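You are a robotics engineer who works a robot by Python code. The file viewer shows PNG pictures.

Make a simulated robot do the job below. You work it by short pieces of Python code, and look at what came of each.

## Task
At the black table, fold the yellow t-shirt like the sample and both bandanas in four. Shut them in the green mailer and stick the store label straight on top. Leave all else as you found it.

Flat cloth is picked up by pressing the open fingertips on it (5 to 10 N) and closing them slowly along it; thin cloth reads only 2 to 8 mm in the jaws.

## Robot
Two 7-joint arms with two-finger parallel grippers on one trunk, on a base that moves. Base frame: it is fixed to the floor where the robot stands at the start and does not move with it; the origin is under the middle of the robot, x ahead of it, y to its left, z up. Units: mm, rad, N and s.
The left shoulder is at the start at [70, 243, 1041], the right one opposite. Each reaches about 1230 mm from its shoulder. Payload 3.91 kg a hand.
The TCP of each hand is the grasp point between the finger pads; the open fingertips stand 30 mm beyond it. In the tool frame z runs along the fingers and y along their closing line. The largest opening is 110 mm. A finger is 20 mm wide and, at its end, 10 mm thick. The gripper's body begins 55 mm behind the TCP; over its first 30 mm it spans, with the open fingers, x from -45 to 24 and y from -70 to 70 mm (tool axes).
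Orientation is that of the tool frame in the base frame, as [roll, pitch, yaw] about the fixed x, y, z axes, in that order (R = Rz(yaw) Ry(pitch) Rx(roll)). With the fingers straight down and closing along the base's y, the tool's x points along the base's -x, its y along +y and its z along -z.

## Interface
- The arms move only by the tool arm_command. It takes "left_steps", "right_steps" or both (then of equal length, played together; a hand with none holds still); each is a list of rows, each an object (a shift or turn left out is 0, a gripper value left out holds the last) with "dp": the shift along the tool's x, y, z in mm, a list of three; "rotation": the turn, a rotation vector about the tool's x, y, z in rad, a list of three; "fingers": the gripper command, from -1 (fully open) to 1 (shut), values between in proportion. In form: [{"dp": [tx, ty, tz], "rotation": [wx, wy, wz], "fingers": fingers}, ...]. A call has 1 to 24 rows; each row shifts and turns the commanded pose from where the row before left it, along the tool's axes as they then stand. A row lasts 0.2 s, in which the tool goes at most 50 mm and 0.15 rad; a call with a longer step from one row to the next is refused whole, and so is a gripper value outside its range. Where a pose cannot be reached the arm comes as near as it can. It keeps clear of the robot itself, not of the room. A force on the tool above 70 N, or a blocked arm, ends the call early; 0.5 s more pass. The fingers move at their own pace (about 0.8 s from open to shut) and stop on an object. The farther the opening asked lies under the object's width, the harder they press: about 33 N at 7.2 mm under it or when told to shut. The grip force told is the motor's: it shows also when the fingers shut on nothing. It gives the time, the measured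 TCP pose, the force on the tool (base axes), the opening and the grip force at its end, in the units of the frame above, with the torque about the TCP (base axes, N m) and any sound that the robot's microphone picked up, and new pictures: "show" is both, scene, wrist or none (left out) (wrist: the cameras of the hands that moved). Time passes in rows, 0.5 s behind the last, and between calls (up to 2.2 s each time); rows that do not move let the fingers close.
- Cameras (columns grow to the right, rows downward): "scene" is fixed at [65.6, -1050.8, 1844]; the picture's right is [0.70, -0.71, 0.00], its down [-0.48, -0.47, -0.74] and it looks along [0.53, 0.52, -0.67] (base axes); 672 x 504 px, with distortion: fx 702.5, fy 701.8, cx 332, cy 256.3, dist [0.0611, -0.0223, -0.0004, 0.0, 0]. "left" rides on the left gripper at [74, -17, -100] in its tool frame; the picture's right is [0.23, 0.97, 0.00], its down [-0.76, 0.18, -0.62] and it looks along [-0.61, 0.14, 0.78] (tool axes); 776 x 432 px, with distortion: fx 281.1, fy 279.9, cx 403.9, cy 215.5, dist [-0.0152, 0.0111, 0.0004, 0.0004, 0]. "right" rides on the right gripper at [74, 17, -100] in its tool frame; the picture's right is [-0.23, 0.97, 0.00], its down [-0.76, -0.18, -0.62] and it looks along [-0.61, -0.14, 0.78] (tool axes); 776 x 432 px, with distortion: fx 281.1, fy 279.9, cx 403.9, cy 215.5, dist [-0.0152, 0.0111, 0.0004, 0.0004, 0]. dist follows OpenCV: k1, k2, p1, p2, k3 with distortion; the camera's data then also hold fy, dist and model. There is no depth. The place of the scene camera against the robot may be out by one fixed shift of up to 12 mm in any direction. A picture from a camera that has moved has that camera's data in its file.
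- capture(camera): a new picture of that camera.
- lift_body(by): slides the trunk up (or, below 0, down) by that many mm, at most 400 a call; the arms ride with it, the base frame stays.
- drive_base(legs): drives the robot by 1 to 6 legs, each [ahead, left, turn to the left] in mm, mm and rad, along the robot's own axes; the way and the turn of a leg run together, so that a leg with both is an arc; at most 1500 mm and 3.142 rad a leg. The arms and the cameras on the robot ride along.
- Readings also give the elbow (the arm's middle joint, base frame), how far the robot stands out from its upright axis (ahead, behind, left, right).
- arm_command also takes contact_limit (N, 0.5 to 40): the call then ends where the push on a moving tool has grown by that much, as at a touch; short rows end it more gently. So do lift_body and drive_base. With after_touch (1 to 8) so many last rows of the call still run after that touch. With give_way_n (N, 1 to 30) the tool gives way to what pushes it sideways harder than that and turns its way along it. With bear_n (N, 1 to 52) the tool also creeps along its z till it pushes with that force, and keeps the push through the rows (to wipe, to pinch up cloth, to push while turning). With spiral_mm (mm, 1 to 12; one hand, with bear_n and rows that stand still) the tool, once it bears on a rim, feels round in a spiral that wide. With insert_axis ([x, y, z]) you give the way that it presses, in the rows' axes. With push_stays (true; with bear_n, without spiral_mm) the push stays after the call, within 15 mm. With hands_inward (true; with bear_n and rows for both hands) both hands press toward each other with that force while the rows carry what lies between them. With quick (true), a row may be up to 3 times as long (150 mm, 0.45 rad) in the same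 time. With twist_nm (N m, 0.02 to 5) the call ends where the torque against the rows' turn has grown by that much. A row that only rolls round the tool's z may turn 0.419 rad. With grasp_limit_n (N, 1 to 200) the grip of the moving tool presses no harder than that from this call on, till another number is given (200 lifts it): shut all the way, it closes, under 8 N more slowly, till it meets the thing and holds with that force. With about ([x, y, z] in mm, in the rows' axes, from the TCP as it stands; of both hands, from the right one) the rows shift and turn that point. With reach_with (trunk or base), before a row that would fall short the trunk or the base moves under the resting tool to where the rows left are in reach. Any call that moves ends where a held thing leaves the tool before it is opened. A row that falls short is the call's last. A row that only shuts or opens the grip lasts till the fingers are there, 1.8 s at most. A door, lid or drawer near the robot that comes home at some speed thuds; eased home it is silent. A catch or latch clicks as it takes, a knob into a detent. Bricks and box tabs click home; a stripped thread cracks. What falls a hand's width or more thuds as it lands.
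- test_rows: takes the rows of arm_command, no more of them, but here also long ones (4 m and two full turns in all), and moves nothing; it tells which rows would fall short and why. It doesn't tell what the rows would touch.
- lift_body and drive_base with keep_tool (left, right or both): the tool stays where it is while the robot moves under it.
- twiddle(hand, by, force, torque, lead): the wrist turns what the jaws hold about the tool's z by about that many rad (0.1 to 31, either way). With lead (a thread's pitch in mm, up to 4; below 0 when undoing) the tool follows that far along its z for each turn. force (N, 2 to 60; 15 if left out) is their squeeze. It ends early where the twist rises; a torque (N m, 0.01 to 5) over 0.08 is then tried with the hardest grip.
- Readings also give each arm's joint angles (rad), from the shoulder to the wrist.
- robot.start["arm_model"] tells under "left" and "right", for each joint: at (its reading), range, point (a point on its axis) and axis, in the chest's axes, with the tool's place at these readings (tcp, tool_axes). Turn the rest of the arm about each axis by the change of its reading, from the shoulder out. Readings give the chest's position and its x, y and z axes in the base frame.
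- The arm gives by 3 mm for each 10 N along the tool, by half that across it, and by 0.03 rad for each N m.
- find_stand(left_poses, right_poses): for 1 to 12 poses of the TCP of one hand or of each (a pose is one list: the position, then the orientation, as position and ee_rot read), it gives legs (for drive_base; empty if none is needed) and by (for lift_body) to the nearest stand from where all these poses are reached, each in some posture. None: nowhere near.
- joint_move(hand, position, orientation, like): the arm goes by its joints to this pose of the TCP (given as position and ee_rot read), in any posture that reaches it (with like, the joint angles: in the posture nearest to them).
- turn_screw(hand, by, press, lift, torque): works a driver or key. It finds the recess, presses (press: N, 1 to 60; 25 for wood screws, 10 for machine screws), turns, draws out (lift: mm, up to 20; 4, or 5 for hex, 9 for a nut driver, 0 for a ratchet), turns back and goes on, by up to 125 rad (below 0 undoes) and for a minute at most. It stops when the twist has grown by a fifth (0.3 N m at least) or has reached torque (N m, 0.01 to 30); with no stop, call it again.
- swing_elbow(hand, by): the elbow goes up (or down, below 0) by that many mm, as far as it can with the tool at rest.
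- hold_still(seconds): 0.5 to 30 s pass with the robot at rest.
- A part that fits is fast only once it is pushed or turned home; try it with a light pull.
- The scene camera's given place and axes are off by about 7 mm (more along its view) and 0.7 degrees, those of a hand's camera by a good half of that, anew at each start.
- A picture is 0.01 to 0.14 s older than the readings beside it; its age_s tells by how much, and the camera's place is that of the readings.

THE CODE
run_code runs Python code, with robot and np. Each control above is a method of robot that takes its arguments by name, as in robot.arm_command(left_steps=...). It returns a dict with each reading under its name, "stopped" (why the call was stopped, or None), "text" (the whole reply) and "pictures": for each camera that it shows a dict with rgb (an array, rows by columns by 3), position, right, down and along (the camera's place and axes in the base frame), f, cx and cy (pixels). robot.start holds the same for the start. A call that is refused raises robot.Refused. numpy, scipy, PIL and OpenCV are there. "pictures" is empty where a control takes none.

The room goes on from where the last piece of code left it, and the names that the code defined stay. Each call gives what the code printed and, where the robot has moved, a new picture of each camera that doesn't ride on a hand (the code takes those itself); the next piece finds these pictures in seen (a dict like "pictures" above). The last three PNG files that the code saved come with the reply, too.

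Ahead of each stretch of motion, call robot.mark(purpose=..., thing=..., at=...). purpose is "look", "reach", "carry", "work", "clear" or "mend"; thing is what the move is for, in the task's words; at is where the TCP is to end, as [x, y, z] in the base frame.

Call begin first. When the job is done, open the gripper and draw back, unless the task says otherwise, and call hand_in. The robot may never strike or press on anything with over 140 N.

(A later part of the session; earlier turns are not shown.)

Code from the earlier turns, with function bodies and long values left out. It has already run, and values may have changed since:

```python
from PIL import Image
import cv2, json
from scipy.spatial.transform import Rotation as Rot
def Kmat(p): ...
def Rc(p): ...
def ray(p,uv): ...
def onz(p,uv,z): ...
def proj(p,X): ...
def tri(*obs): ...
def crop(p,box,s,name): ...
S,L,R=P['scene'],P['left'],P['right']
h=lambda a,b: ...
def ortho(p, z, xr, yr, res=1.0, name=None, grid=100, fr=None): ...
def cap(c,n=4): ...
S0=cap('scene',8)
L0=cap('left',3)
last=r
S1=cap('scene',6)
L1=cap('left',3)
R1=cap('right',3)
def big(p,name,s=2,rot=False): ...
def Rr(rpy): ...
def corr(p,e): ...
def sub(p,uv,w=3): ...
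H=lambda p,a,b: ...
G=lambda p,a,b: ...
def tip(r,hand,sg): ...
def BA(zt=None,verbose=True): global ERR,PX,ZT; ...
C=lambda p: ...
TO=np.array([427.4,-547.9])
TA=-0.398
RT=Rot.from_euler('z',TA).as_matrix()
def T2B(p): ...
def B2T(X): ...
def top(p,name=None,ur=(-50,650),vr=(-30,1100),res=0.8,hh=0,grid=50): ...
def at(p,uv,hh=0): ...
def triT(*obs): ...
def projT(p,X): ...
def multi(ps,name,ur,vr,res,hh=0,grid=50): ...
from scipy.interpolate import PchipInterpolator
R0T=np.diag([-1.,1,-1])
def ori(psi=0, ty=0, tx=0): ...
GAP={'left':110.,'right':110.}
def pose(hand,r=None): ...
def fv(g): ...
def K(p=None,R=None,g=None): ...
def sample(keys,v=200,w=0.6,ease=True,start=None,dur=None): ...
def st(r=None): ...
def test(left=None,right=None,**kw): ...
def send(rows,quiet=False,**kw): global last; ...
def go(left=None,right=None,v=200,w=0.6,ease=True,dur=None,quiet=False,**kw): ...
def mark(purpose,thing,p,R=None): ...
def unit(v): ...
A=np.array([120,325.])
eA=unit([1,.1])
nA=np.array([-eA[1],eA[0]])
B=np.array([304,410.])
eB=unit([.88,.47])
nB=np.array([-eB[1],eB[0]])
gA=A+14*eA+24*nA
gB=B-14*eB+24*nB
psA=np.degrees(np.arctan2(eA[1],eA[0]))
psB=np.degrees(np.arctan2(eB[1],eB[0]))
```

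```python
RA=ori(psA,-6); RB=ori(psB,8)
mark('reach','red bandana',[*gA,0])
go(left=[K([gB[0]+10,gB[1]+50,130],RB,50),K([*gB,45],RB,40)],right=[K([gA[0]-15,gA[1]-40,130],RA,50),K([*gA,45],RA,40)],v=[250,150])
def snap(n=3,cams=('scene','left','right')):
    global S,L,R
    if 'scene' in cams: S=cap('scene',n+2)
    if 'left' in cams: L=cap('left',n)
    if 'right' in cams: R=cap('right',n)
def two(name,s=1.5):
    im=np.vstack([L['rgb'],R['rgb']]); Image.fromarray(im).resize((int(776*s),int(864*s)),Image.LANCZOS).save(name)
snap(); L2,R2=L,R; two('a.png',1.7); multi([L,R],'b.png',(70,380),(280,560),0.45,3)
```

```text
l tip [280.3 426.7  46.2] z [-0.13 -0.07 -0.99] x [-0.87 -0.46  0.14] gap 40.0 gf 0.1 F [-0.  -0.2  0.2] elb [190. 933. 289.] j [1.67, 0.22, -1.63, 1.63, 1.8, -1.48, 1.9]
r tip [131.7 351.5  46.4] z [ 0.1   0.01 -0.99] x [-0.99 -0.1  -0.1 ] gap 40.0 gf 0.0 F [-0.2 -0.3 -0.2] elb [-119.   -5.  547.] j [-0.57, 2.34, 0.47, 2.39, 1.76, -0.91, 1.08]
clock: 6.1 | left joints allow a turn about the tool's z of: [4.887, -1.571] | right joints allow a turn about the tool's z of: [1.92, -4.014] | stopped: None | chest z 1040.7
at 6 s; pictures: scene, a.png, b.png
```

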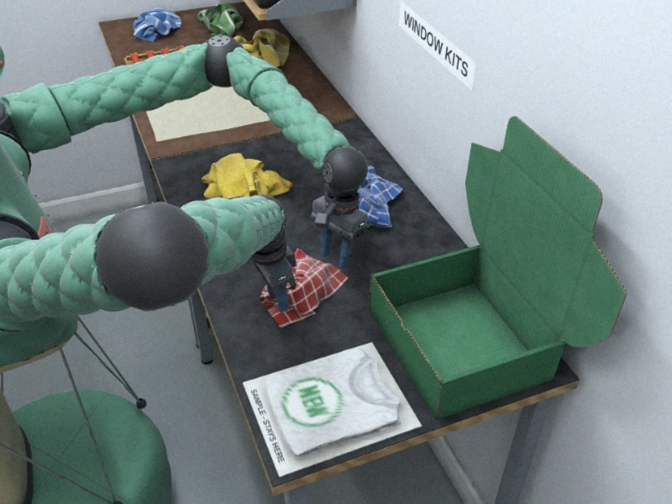

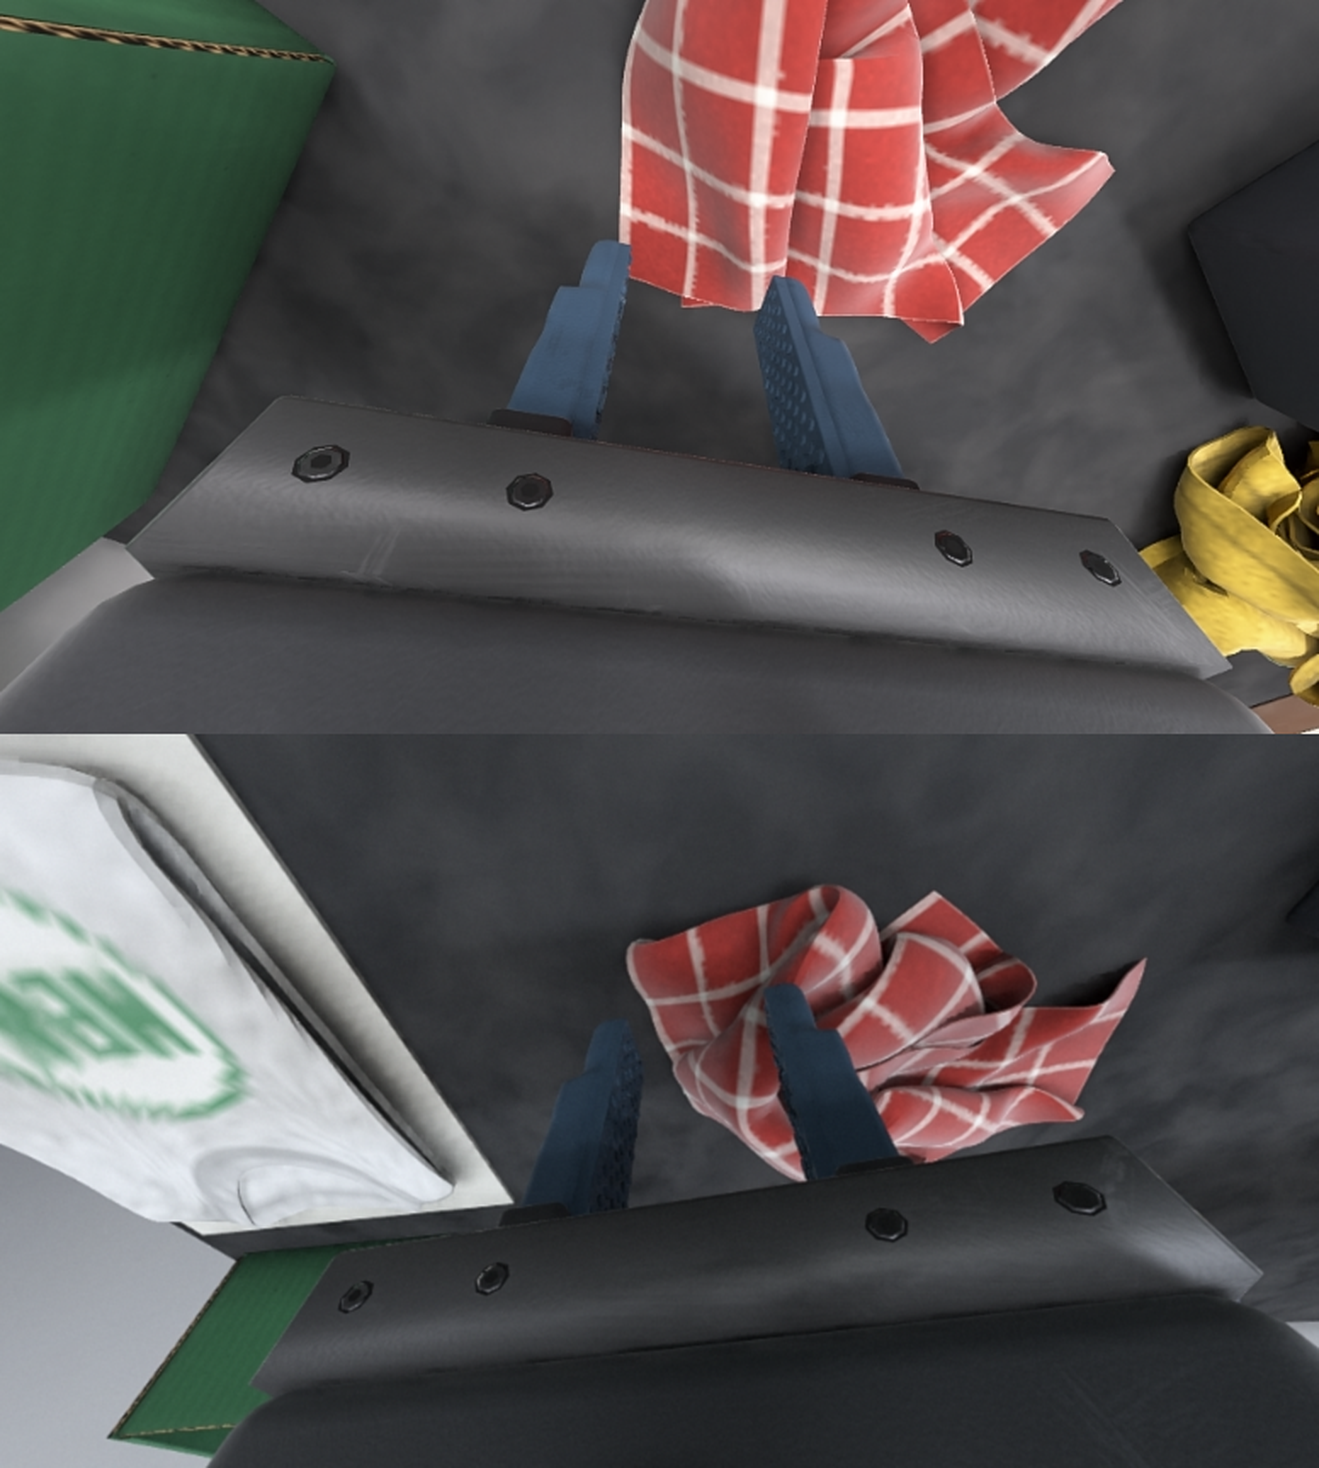

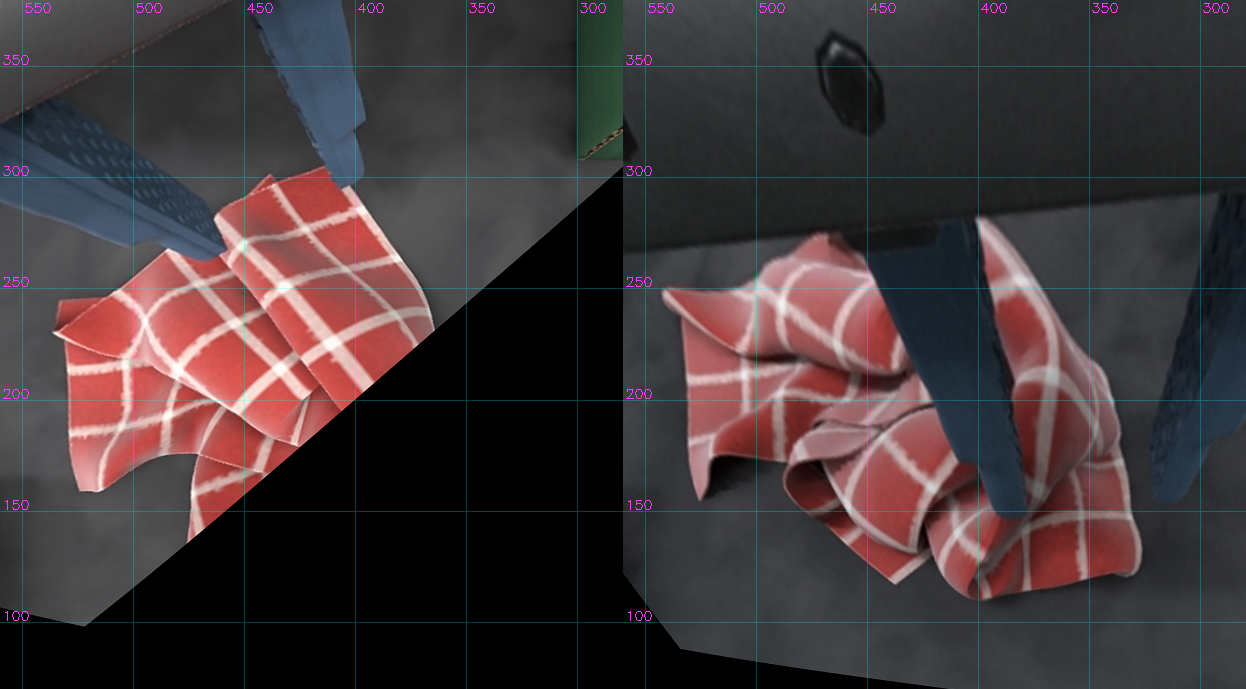

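```python
crop(L,(350,60,680,220),5,'a.png'); crop(R,(350,70,690,280),5,'b.png')
print(triT((R,(630/1.7,945/1.7-432)),(R1,(590+155/7,50+400/7))))
print('B',triT((L0,(378/6,790/6)),(S0,(170+888/5-.5,130+740/5-.5))))
print('ridge',triT((L,(760/1.7,310/1.7)),(R1,(590+765/7,50+1055/7))))
print('under',triT((L,(682/1.7,305/1.7)),(L0,(565/6,855/6))))
```

```text
(array([125. , 329.2,  -1. ]), [0.4, 0.4])
B (array([306.3, 411.1,   2.2]), [1.8, 1.8])
ridge (array([280.9, 460.8,  10.8]), [0.7, 0.7])
under (array([301.9, 439. ,   3.5]), [1.0, 1.0])
at 6 s; pictures: a.png, b.png
```

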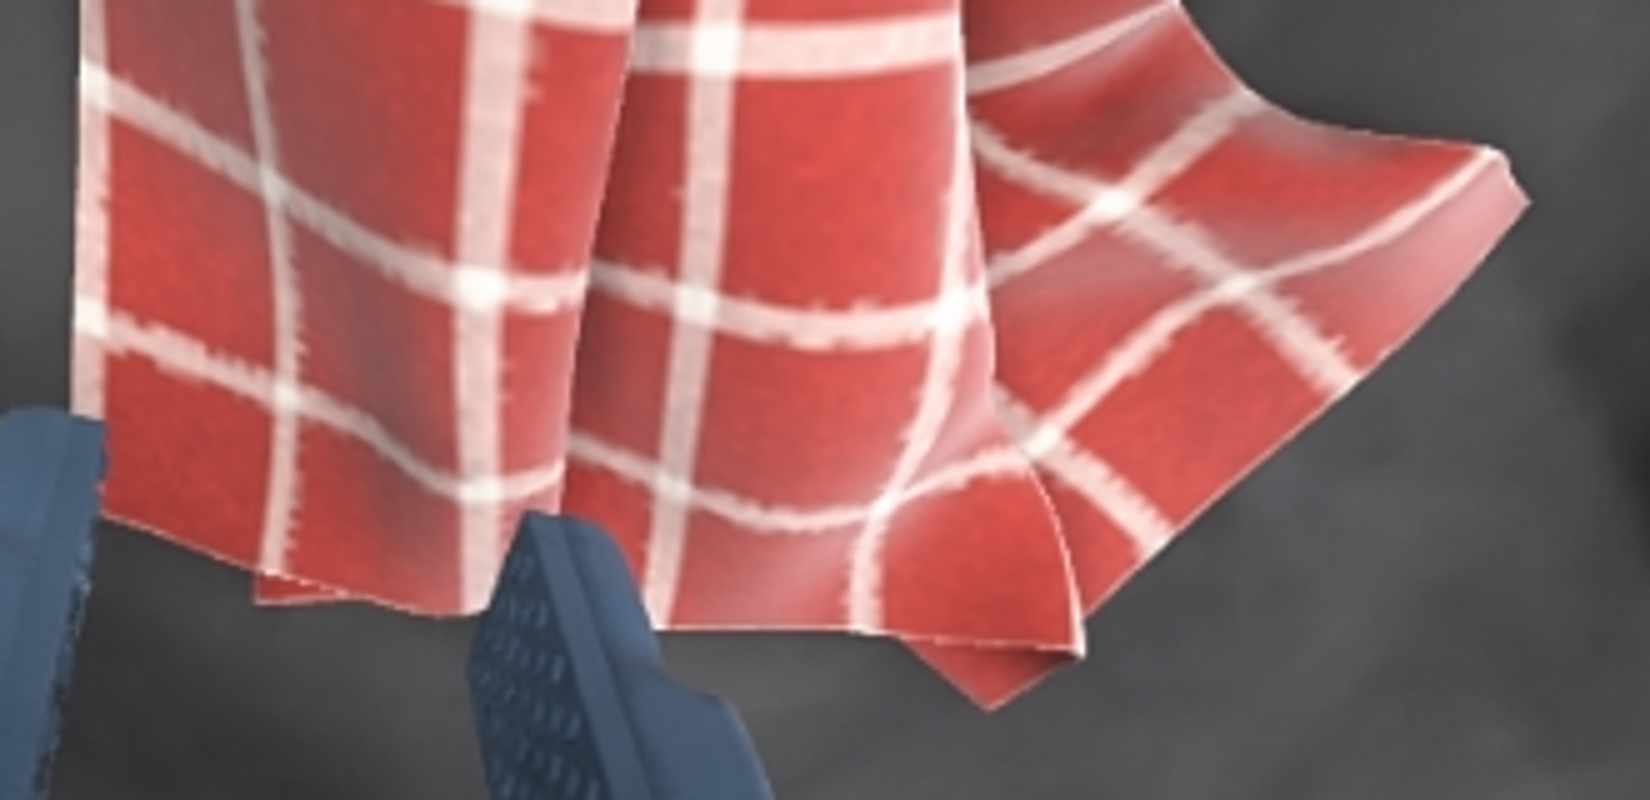

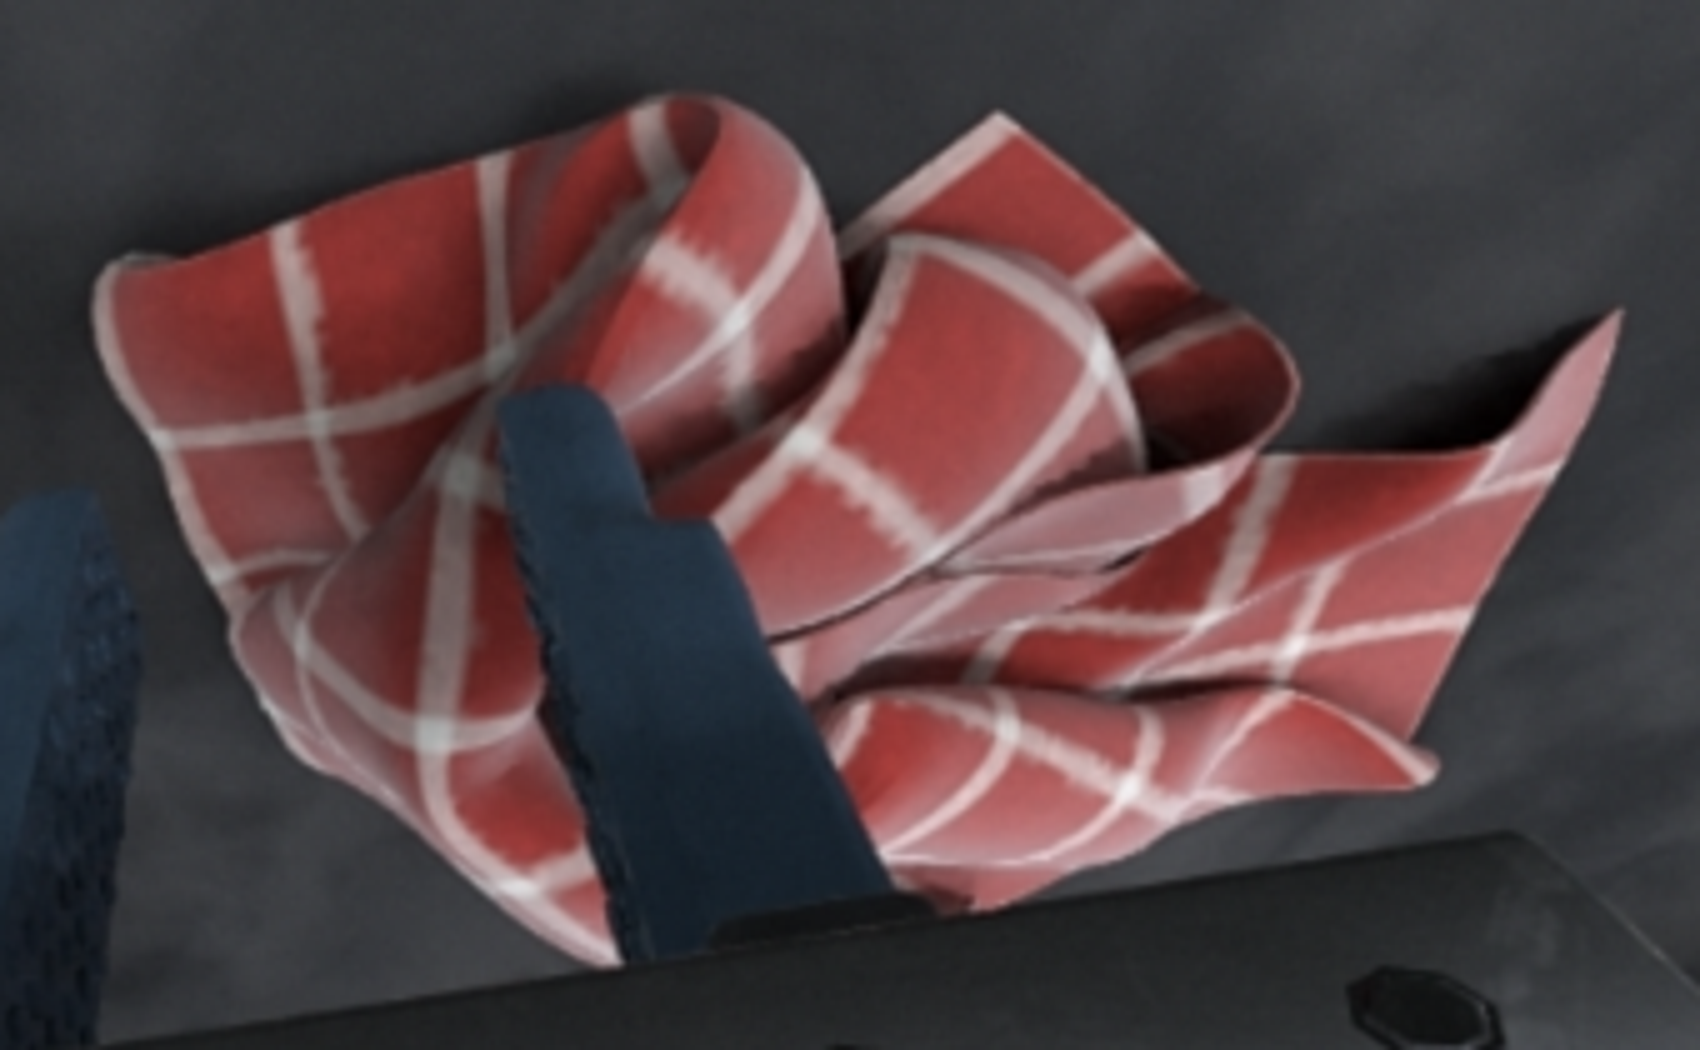

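```python
S=cap('scene',12)
crop(S,(250,240,360,335),11,'a.png'); crop(R,(360,105,460,175),14,'b.png')
print('stripe1 at edge',triT((R,(350+285/5,70+228/5)),(R1,(590+392/7,50+327/7))))
print('stripe2 at edge',triT((R,(350+492/5,70+155/5)),(R1,(590+545/7,50+258/7))))
print('stripe3 at edge',triT((R,(350+645/5,70+105/5)),(R1,(590+757/7,50+185/7))))
print('D',triT((R,(350+1000/5,70+113/5)),(R1,(590+992/7,50+170/7))))
print('C',triT((R,(350+1622/5,70+310/5)),(L0,(1224/6,483/6)),(L,(350+1528/5,60+203/5))))
print('C stripe along CB',triT((R,(350+1560/5,70+465/5)),(L0,(1215/6,628/6)),(L,(350+1343/5,60+385/5))))
print('C stripe2 along CB',triT((R,(350+1472/5,70+617/5)),(L0,(1183/6,760/6)),(L,(350+1155/5,60+542/5))))
print('C stripe along CD',triT((R,(350+1490/5,70+450/5)),(L0,(1018/6,465/6)),(L,(350+1490/5,60+152/5))))
print('C stripe2 along CD',triT((R,(350+1272/5,70+455/5)),(L0,(940/6,428/6)),(L,(350+1248/5,60+98/5))))
```

```text
stripe1 at edge (array([116.5, 353.4,  11.5]), [0.0, 0.0])
stripe2 at edge (array([114.9, 378.7,   3.1]), [0.2, 0.2])
stripe3 at edge (array([105.9, 393.4,  16.2]), [0.0, 0.0])
D (array([119.8, 440.5,  -1.4]), [0.1, 0.1])
C (array([157.6, 527.3,   1.2]), [1.4, 0.8, 1.0])
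C stripe along CB (array([183.9, 531.6,   1.1]), [2.2, 1.4, 1.5])
C stripe2 along CB (array([212.8, 532.1,   1.6]), [2.3, 1.5, 1.6])
C stripe along CD (array([165.7, 506. ,  16.7]), [0.5, 0.3, 0.4])
C stripe2 along CD (array([174.9, 488.3,   2.4]), [1.8, 1.3, 1.0])
at 6 s; pictures: a.png, b.png
```

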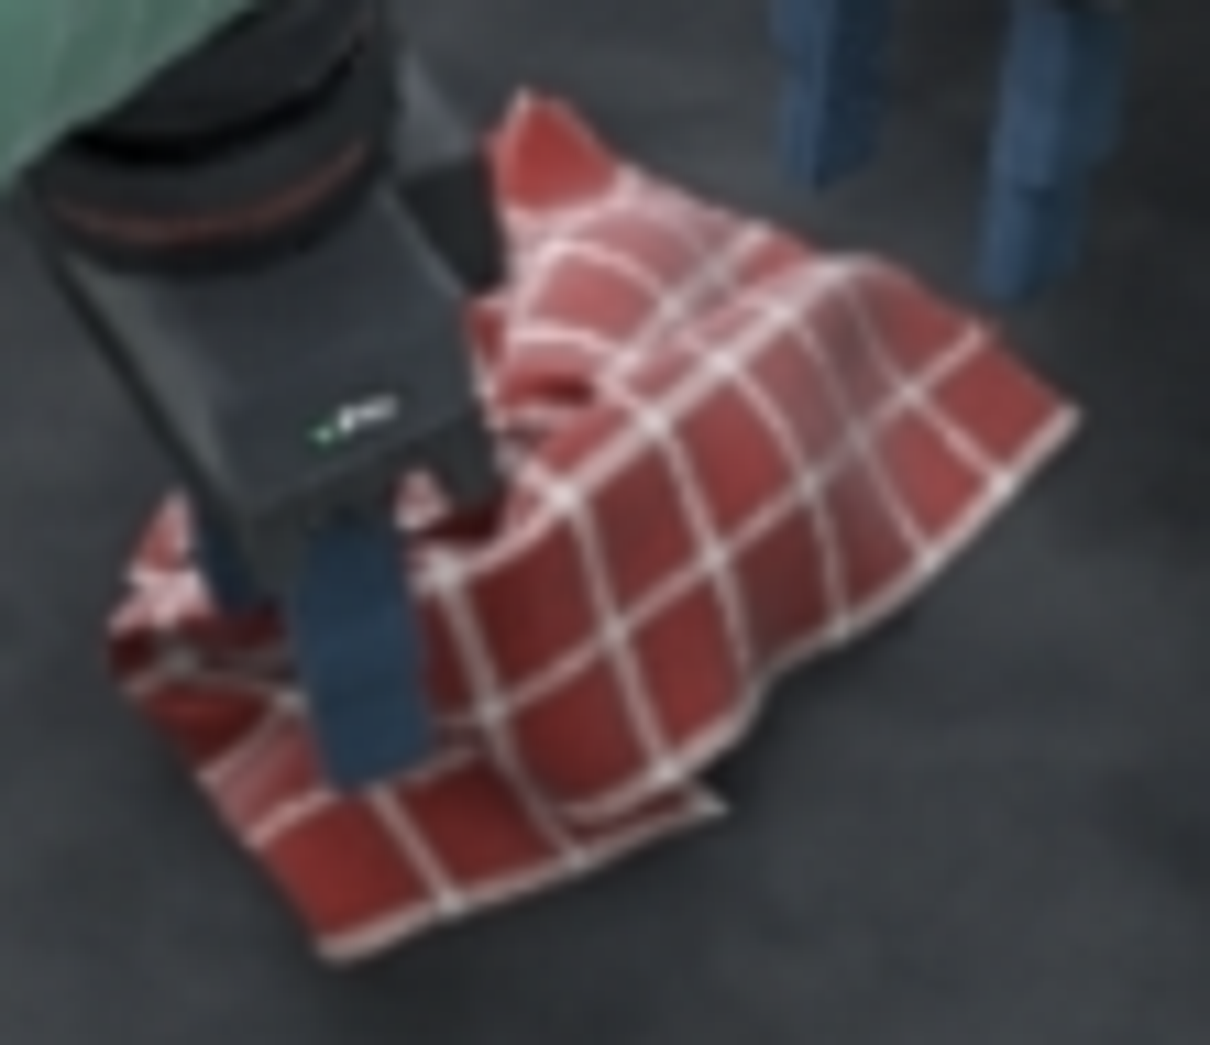

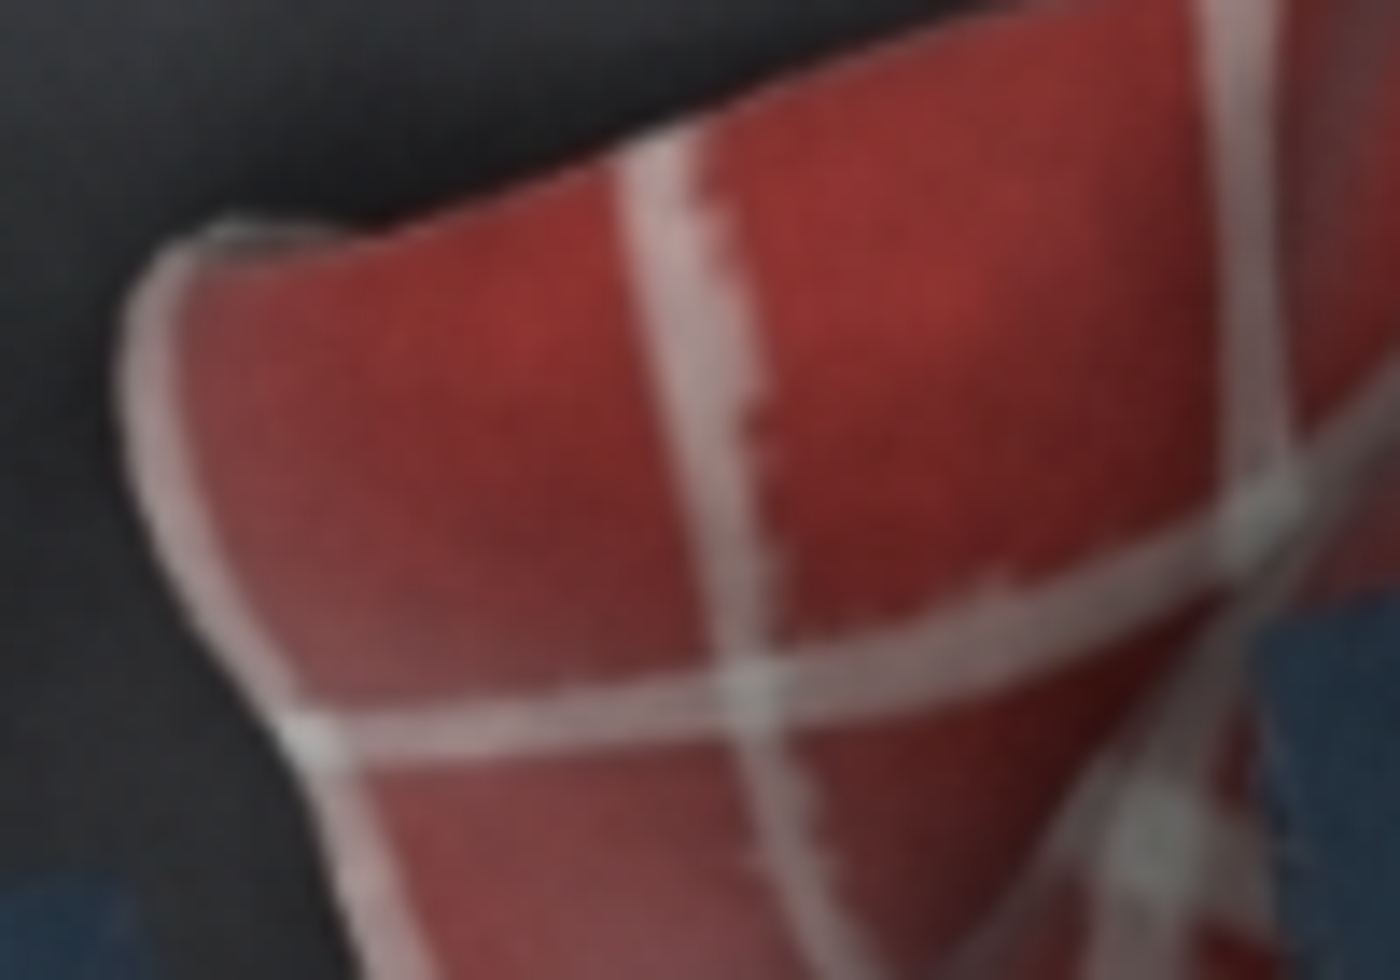

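```python
for uv in [(423,245),(668,394),(797,232),(530,6)]: print('disp',at(L0,h(*uv),75))
print('box corner',at(L,(333/1.7,62/1.7),105),at(L,(150/1.7,500/1.7),0))
B=np.array([305.5,410.]); eW=unit([-.86,-.51]); eC=np.array([eW[1],-eW[0]])
gB=B+eW*22+eC*12; gC=np.array([179,510.])
RB=ori(-59,17); RC=ori(3,-8)
print(gB,RB[:,1],RB[:,0])
_=test(left=[K([gB[0]+10,gB[1]-5,50],ori(-15,15),38),K([*gB,25],RB),K([*gB,0])],right=[K([120,440,62],ori(4,-8),36),K([*gC,30],RC,34),K([*gC,0])])
```

```text
disp [147.7 569.3  75. ]
disp [156.6 688.7  75. ]
disp [ 51.3 694.7  75. ]
disp [ 41.2 579.7  75. ]
box corner [272.2 347.8 105. ] [562.9 299.2   0. ]
[280.45624315 409.09986497] [0.8571673  0.51503807 0.        ] [-0.49253336  0.81971317  0.2923717 ]
15 rows: every row is in reach
at 6 s; pictures: scene
```

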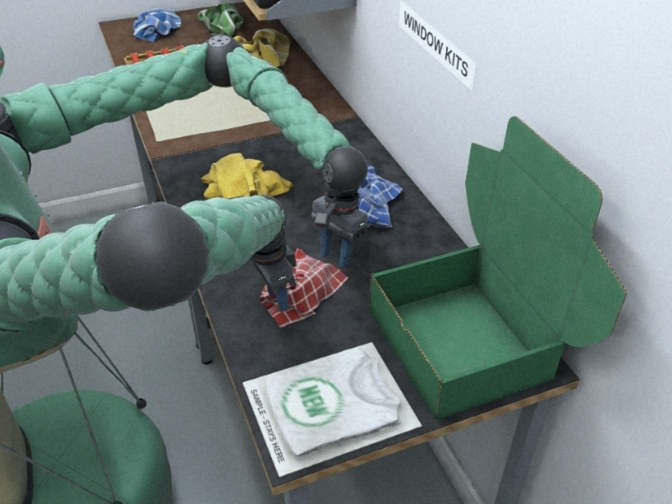

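```python
mark('reach','red bandana',[*gC,0])
go(left=[K([gB[0]+10,gB[1],42],ori(-35,16),38),K([*gB,14],RB)],right=[K([122,455,62],ori(4,-8),36),K([*gC,24],RC,34)],v=150,w=0.7)
snap(2); two('a.png',1.5)
```

```text
l tip [279.6 408.2  14.4] z [-0.15  0.26 -0.96] x [-0.49  0.82  0.3 ] gap 37.0 gf 0.0 F [-0.2  0.4  0.6] elb [196. 843. 263.] j [1.62, 0.05, -1.64, 1.47, 1.73, -1.78, 0.41]
r tip [178.9 509.5  23.1] z [ 0.14  0.01 -0.99] x [-0.99 -0.05 -0.14] gap 34.0 gf 0.0 F [-0.1 -0.  -0.2] elb [ 28.  94. 503.] j [-0.92, 2.56, 0.86, 2.27, 1.66, -0.99, 1.44]
clock: 9.0 | left joints allow a turn about the tool's z of: [3.316, -2.618] | right joints allow a turn about the tool's z of: [1.571, -4.363] | stopped: None | chest z 1040.5
at 9 s; pictures: scene, a.png
```

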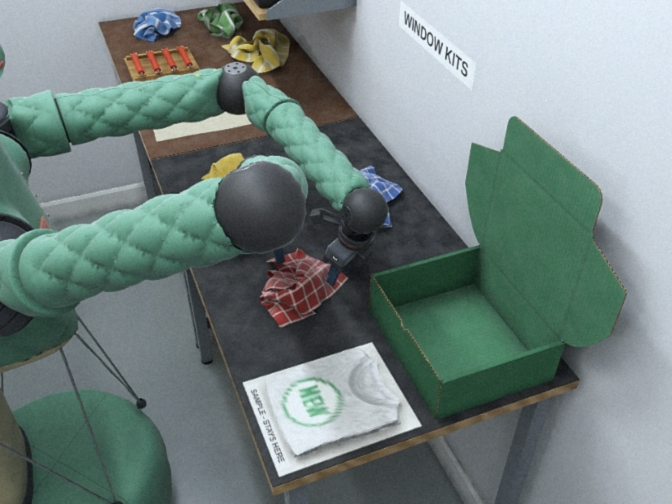

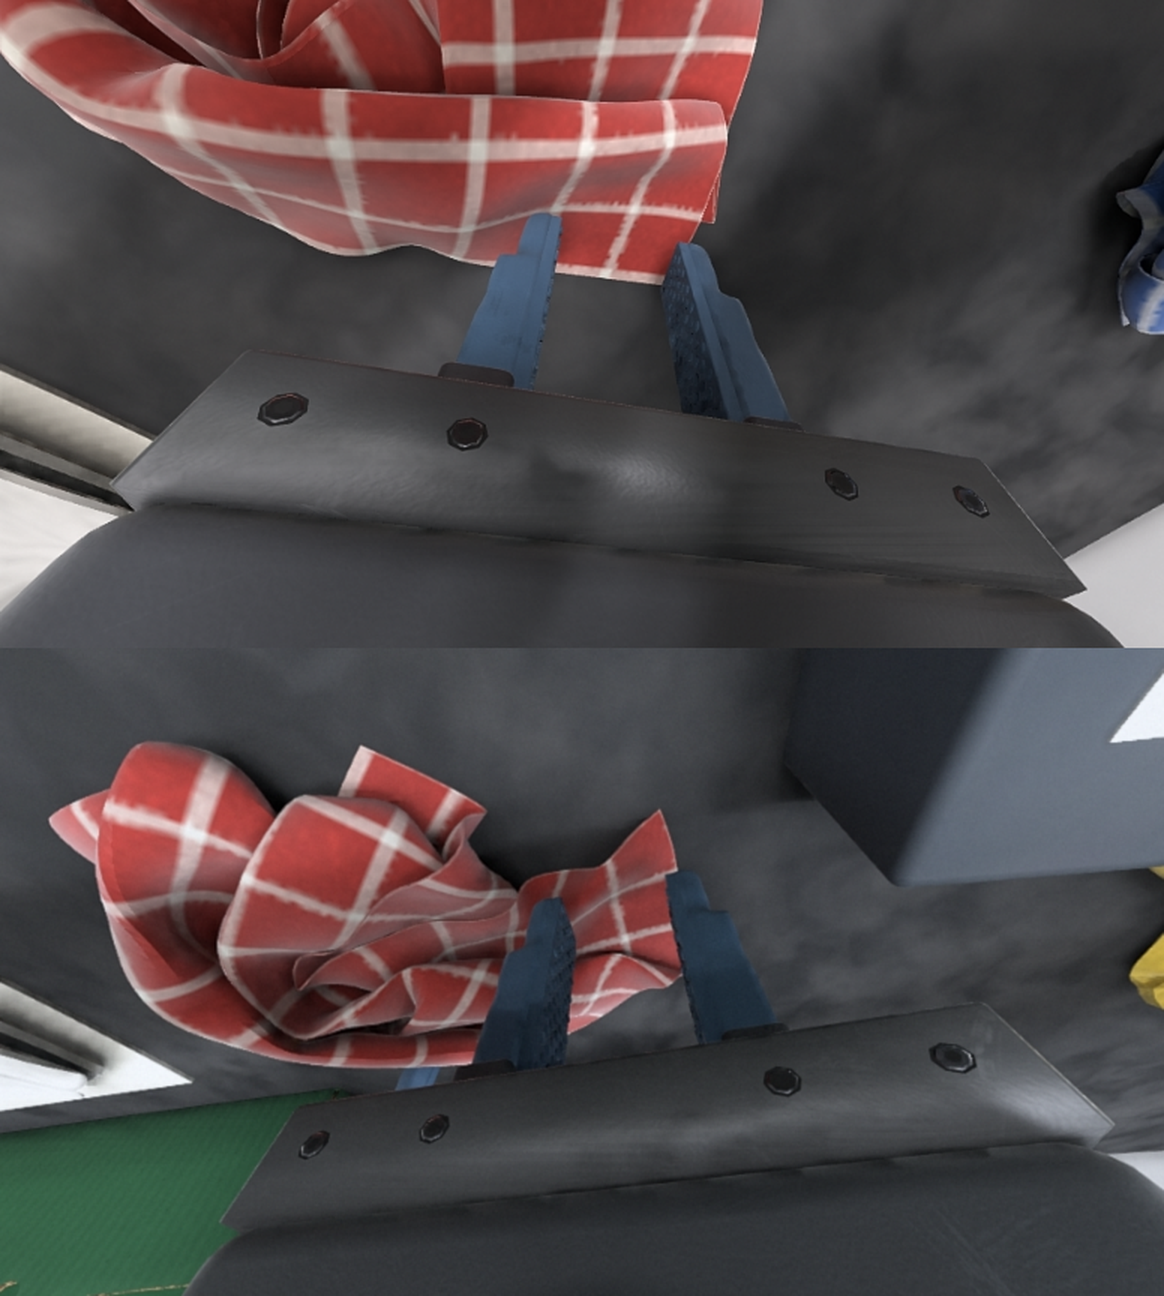

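```python
def pinch(hands,N=6,step=6,pre=2):
    g0={hd:GAP[hd] for hd in hands}; n=int(np.ceil((max(g0.values())-12)/step))
    rows={hd:[{'fingers':fv(g0[hd])}]*pre+[{'fingers':fv(g0[hd]+(12-g0[hd])*(i+1)/n)} for i in range(n)]+[{'fingers':1.}] for hd in hands}
    return send(rows,bear_n=N)
go(left=[K([*(gB-eC*1.5),6],RB)],right=[K([*gC,5],RC)],v=80,quiet=True)
st()
pinch(['left','right'])
snap(2); two('a.png',1.5)
```

```text
l tip [282.2 408.    5.3] z [-0.15  0.25 -0.96] x [-0.49  0.82  0.29] gap 37.0 gf 0.1 F [-0.4  0.2  0.3] elb [196. 844. 257.] j [1.61, 0.05, -1.65, 1.47, 1.73, -1.77, 0.41]
r tip [179.2 509.7   5.1] z [ 0.14  0.01 -0.99] x [-0.99 -0.05 -0.14] gap 34.0 gf 0.0 F [ 0.2 -0.4  0.1] elb [ 38.  95. 490.] j [-0.95, 2.56, 0.86, 2.27, 1.62, -0.99, 1.46]
clock: 10.0 | left joints allow a turn about the tool's z of: [3.316, -2.618] | right joints allow a turn about the tool's z of: [1.571, -4.363] | stopped: None | chest z 1040.8
l tip [280.9 410.3  -0.1] z [-0.15  0.24 -0.96] x [-0.49  0.82  0.29] gap 2.2 gf 5.2 F [ 1.1 -0.7  6.3] elb [197. 846. 251.] j [1.6, 0.06, -1.64, 1.47, 1.72, -1.77, 0.4]
r tip [180.4 510.5  -2. ] z [ 0.14  0.   -0.99] x [-0.99 -0.05 -0.14] gap 2.4 gf 3.6 F [-0.3  0.5  5.9] elb [ 43.  99. 487.] j [-0.96, 2.57, 0.85, 2.26, 1.61, -0.98, 1.47]
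clock: 22.2 | left joints allow a turn about the tool's z of: [3.316, -2.618] | right joints allow a turn about the tool's z of: [1.571, -4.363] | stopped: None | chest z 1041.3
at 22 s; pictures: scene, a.png
```

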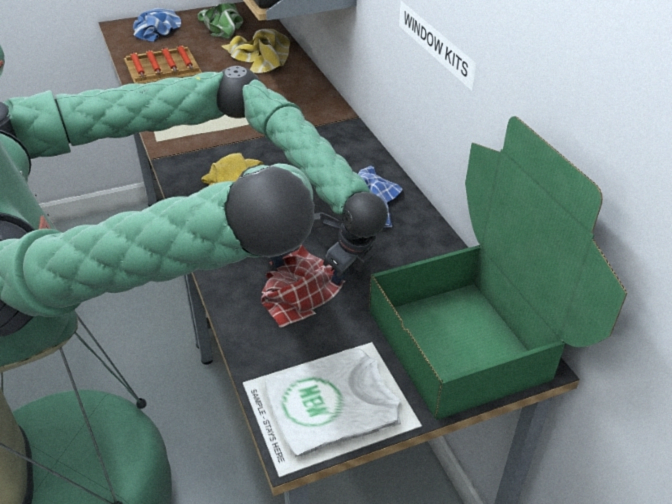

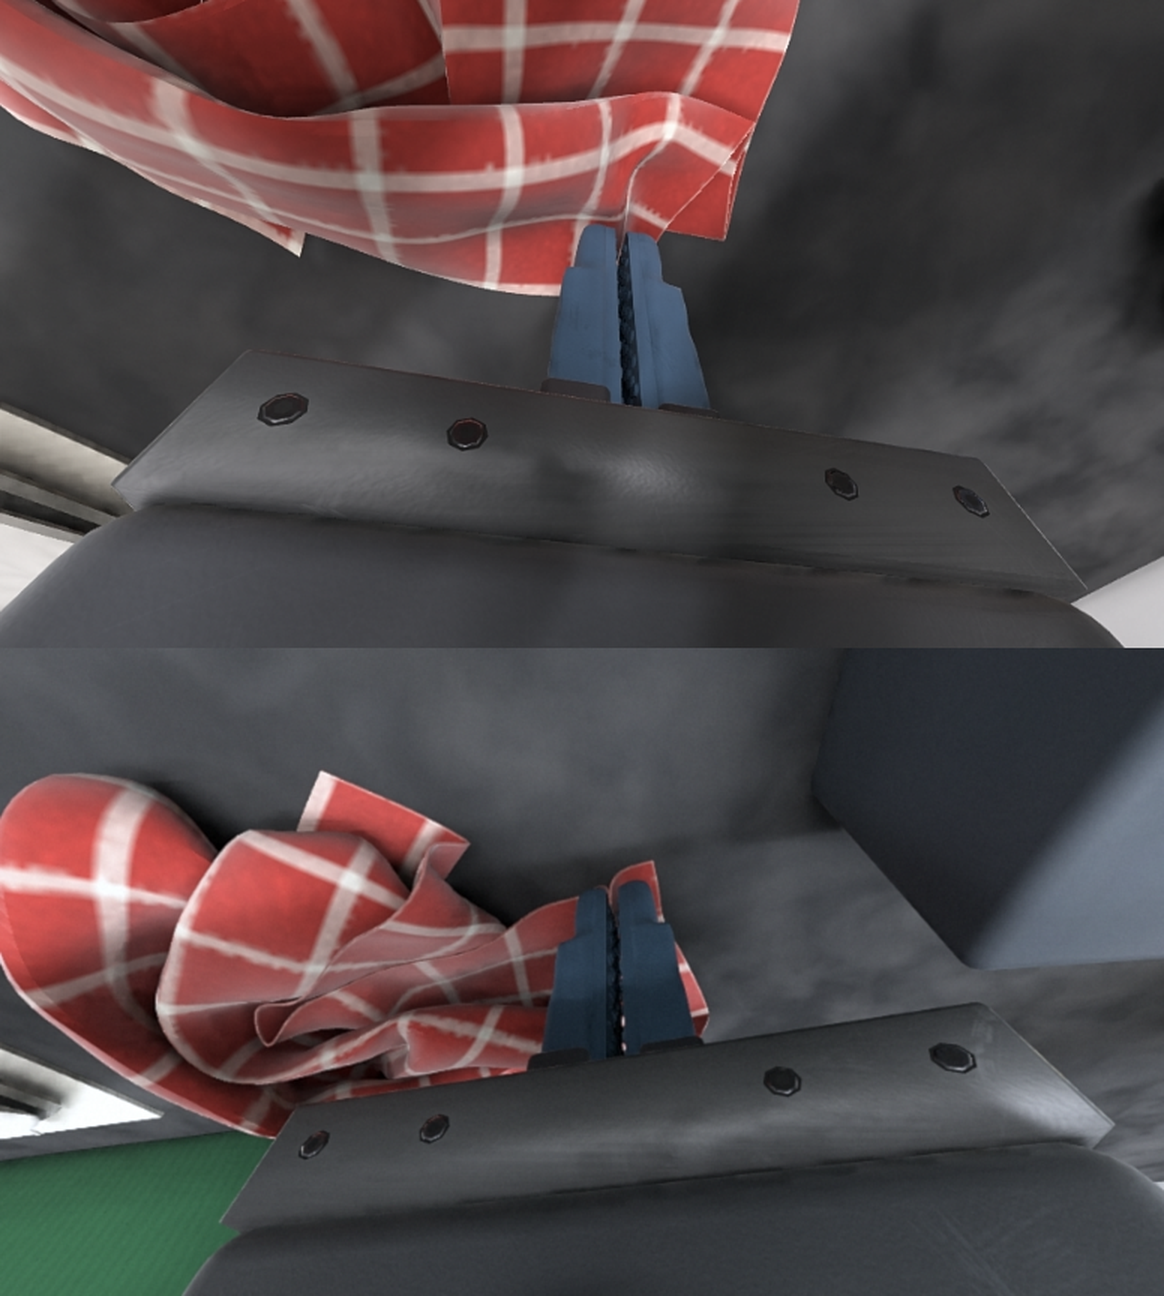

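```python
mark('work','red bandana',[190,470,360])
go(left=[K([288,412,40],ori(-55,17)),K([370,445,200],ori(-20,17)),K([435,470,360],ori(0,17))],right=[K([178,508,40],RC),K([178,485,200],ori(0,-8)),K([195,470,360],ori(0,-8))],v=[120,200,200])
snap(2); two('a.png',1.5); big(S,'b.png')
```

```text
l tip [433.6 469.5 359.1] z [-0.29  0.   -0.96] x [-0.96  0.01  0.29] gap 2.2 gf 5.2 F [-0.2 -0.3  0. ] elb [151. 824. 452.] j [1.98, 0.01, -1.62, 0.85, 2.16, -1.98, 0.96]
r tip [192.8 470.6 357.6] z [ 0.14  0.   -0.99] x [-0.99 -0.   -0.14] gap 2.4 gf 4.0 F [ 0.  -0.3 -0.4] elb [-105.   42.  586.] j [-0.59, 2.43, 1.11, 2.02, 2.17, -1.44, 1.11]
clock: 26.0 | left joints allow a turn about the tool's z of: [3.84, -2.269] | right joints allow a turn about the tool's z of: [1.92, -4.189] | stopped: None | chest z 1040.3
at 30 s; pictures: scene, a.png, b.png
```

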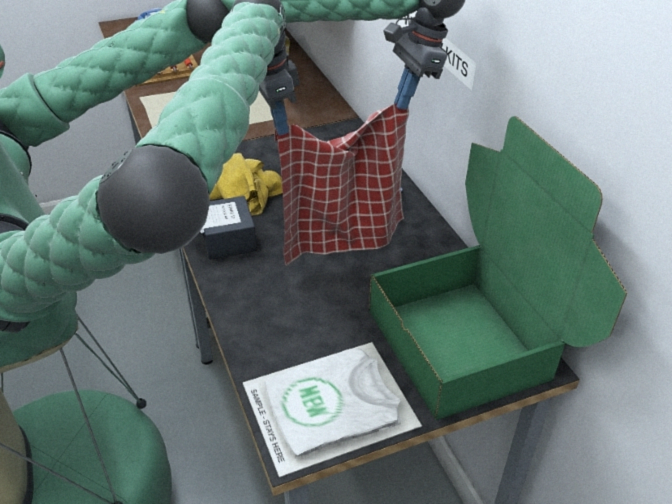

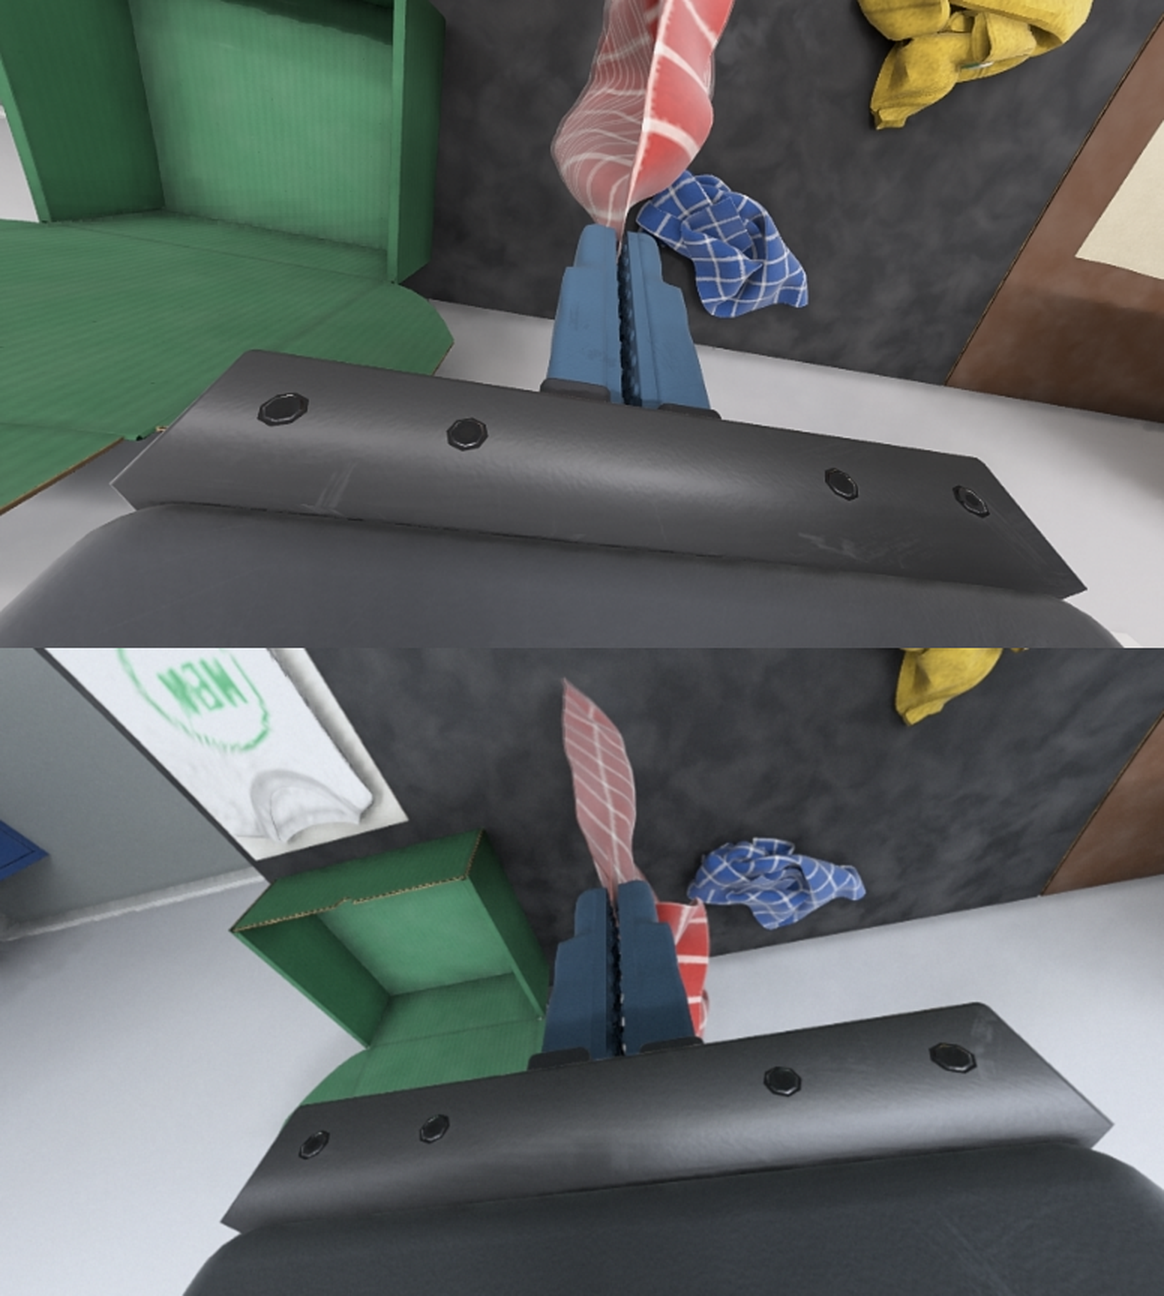

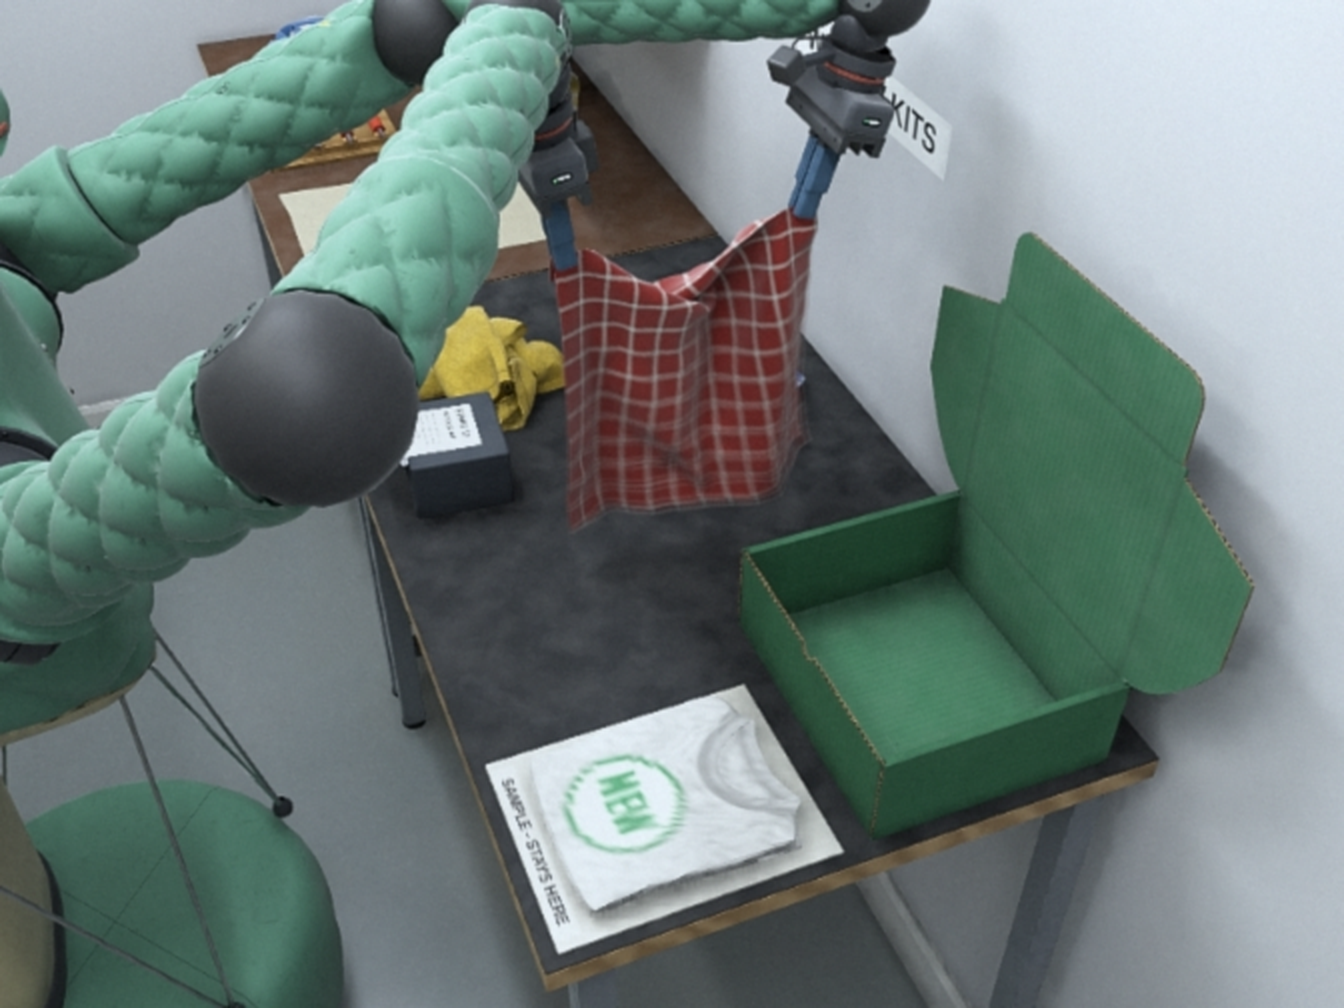

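```python
def plane(p,o,ex,ey,xr,yr,res=0.6,name=None,grid=50):
    # picture right = ex, up = ey (table frame)
    xs=np.arange(xr[0],xr[1],res); ys=np.arange(yr[1],yr[0],-res); Y,X=np.meshgrid(ys,xs,indexing='ij')
    Q=np.array(o,float)+X[...,None]*np.array(ex,float)+Y[...,None]*np.array(ey,float)
    uv=proj(C(p),Q@RT.T+np.array([TO[0],TO[1],ZT])).astype(np.float32)
    im=cv2.remap(np.ascontiguousarray(p['rgb']),uv[...,0],uv[...,1],cv2.INTER_CUBIC); ov=im.copy()
    gx=range(int(np.ceil(xr[0]/grid))*grid,int(xr[1]),grid); gy=range(int(np.ceil(yr[0]/grid))*grid,int(yr[1]),grid)
    for x in gx: c=int((x-xr[0])/res); cv2.line(ov,(c,0),(c,im.shape[0]),(0,255,255),1)
    for y in gy: c=int((yr[1]-y)/res); cv2.line(ov,(0,c),(im.shape[1],c),(0,255,255),1)
    im=cv2.addWeighted(im,.75,ov,.25,0)
    for x in gx: cv2.putText(im,str(x),(int((x-xr[0])/res)+2,12),0,.45,(255,60,255),1)
    for y in gy: cv2.putText(im,str(y),(2,int((yr[1]-y)/res)-2),0,.45,(255,60,255),1)
    if name: Image.fromarray(im).save(name)
    return im
snap(3); L3,R3,S3=L,R,S
_=plane(S,[0,470,0],[1,0,0],[0,0,1],(100,520),(-20,420),0.45,'a.png')
crop(L,(400,80,570,230),7,'b.png'); crop(R,(440,100,600,210),7,'c.png')
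```

```text
at 30 s; pictures: a.png, b.png, c.png
```

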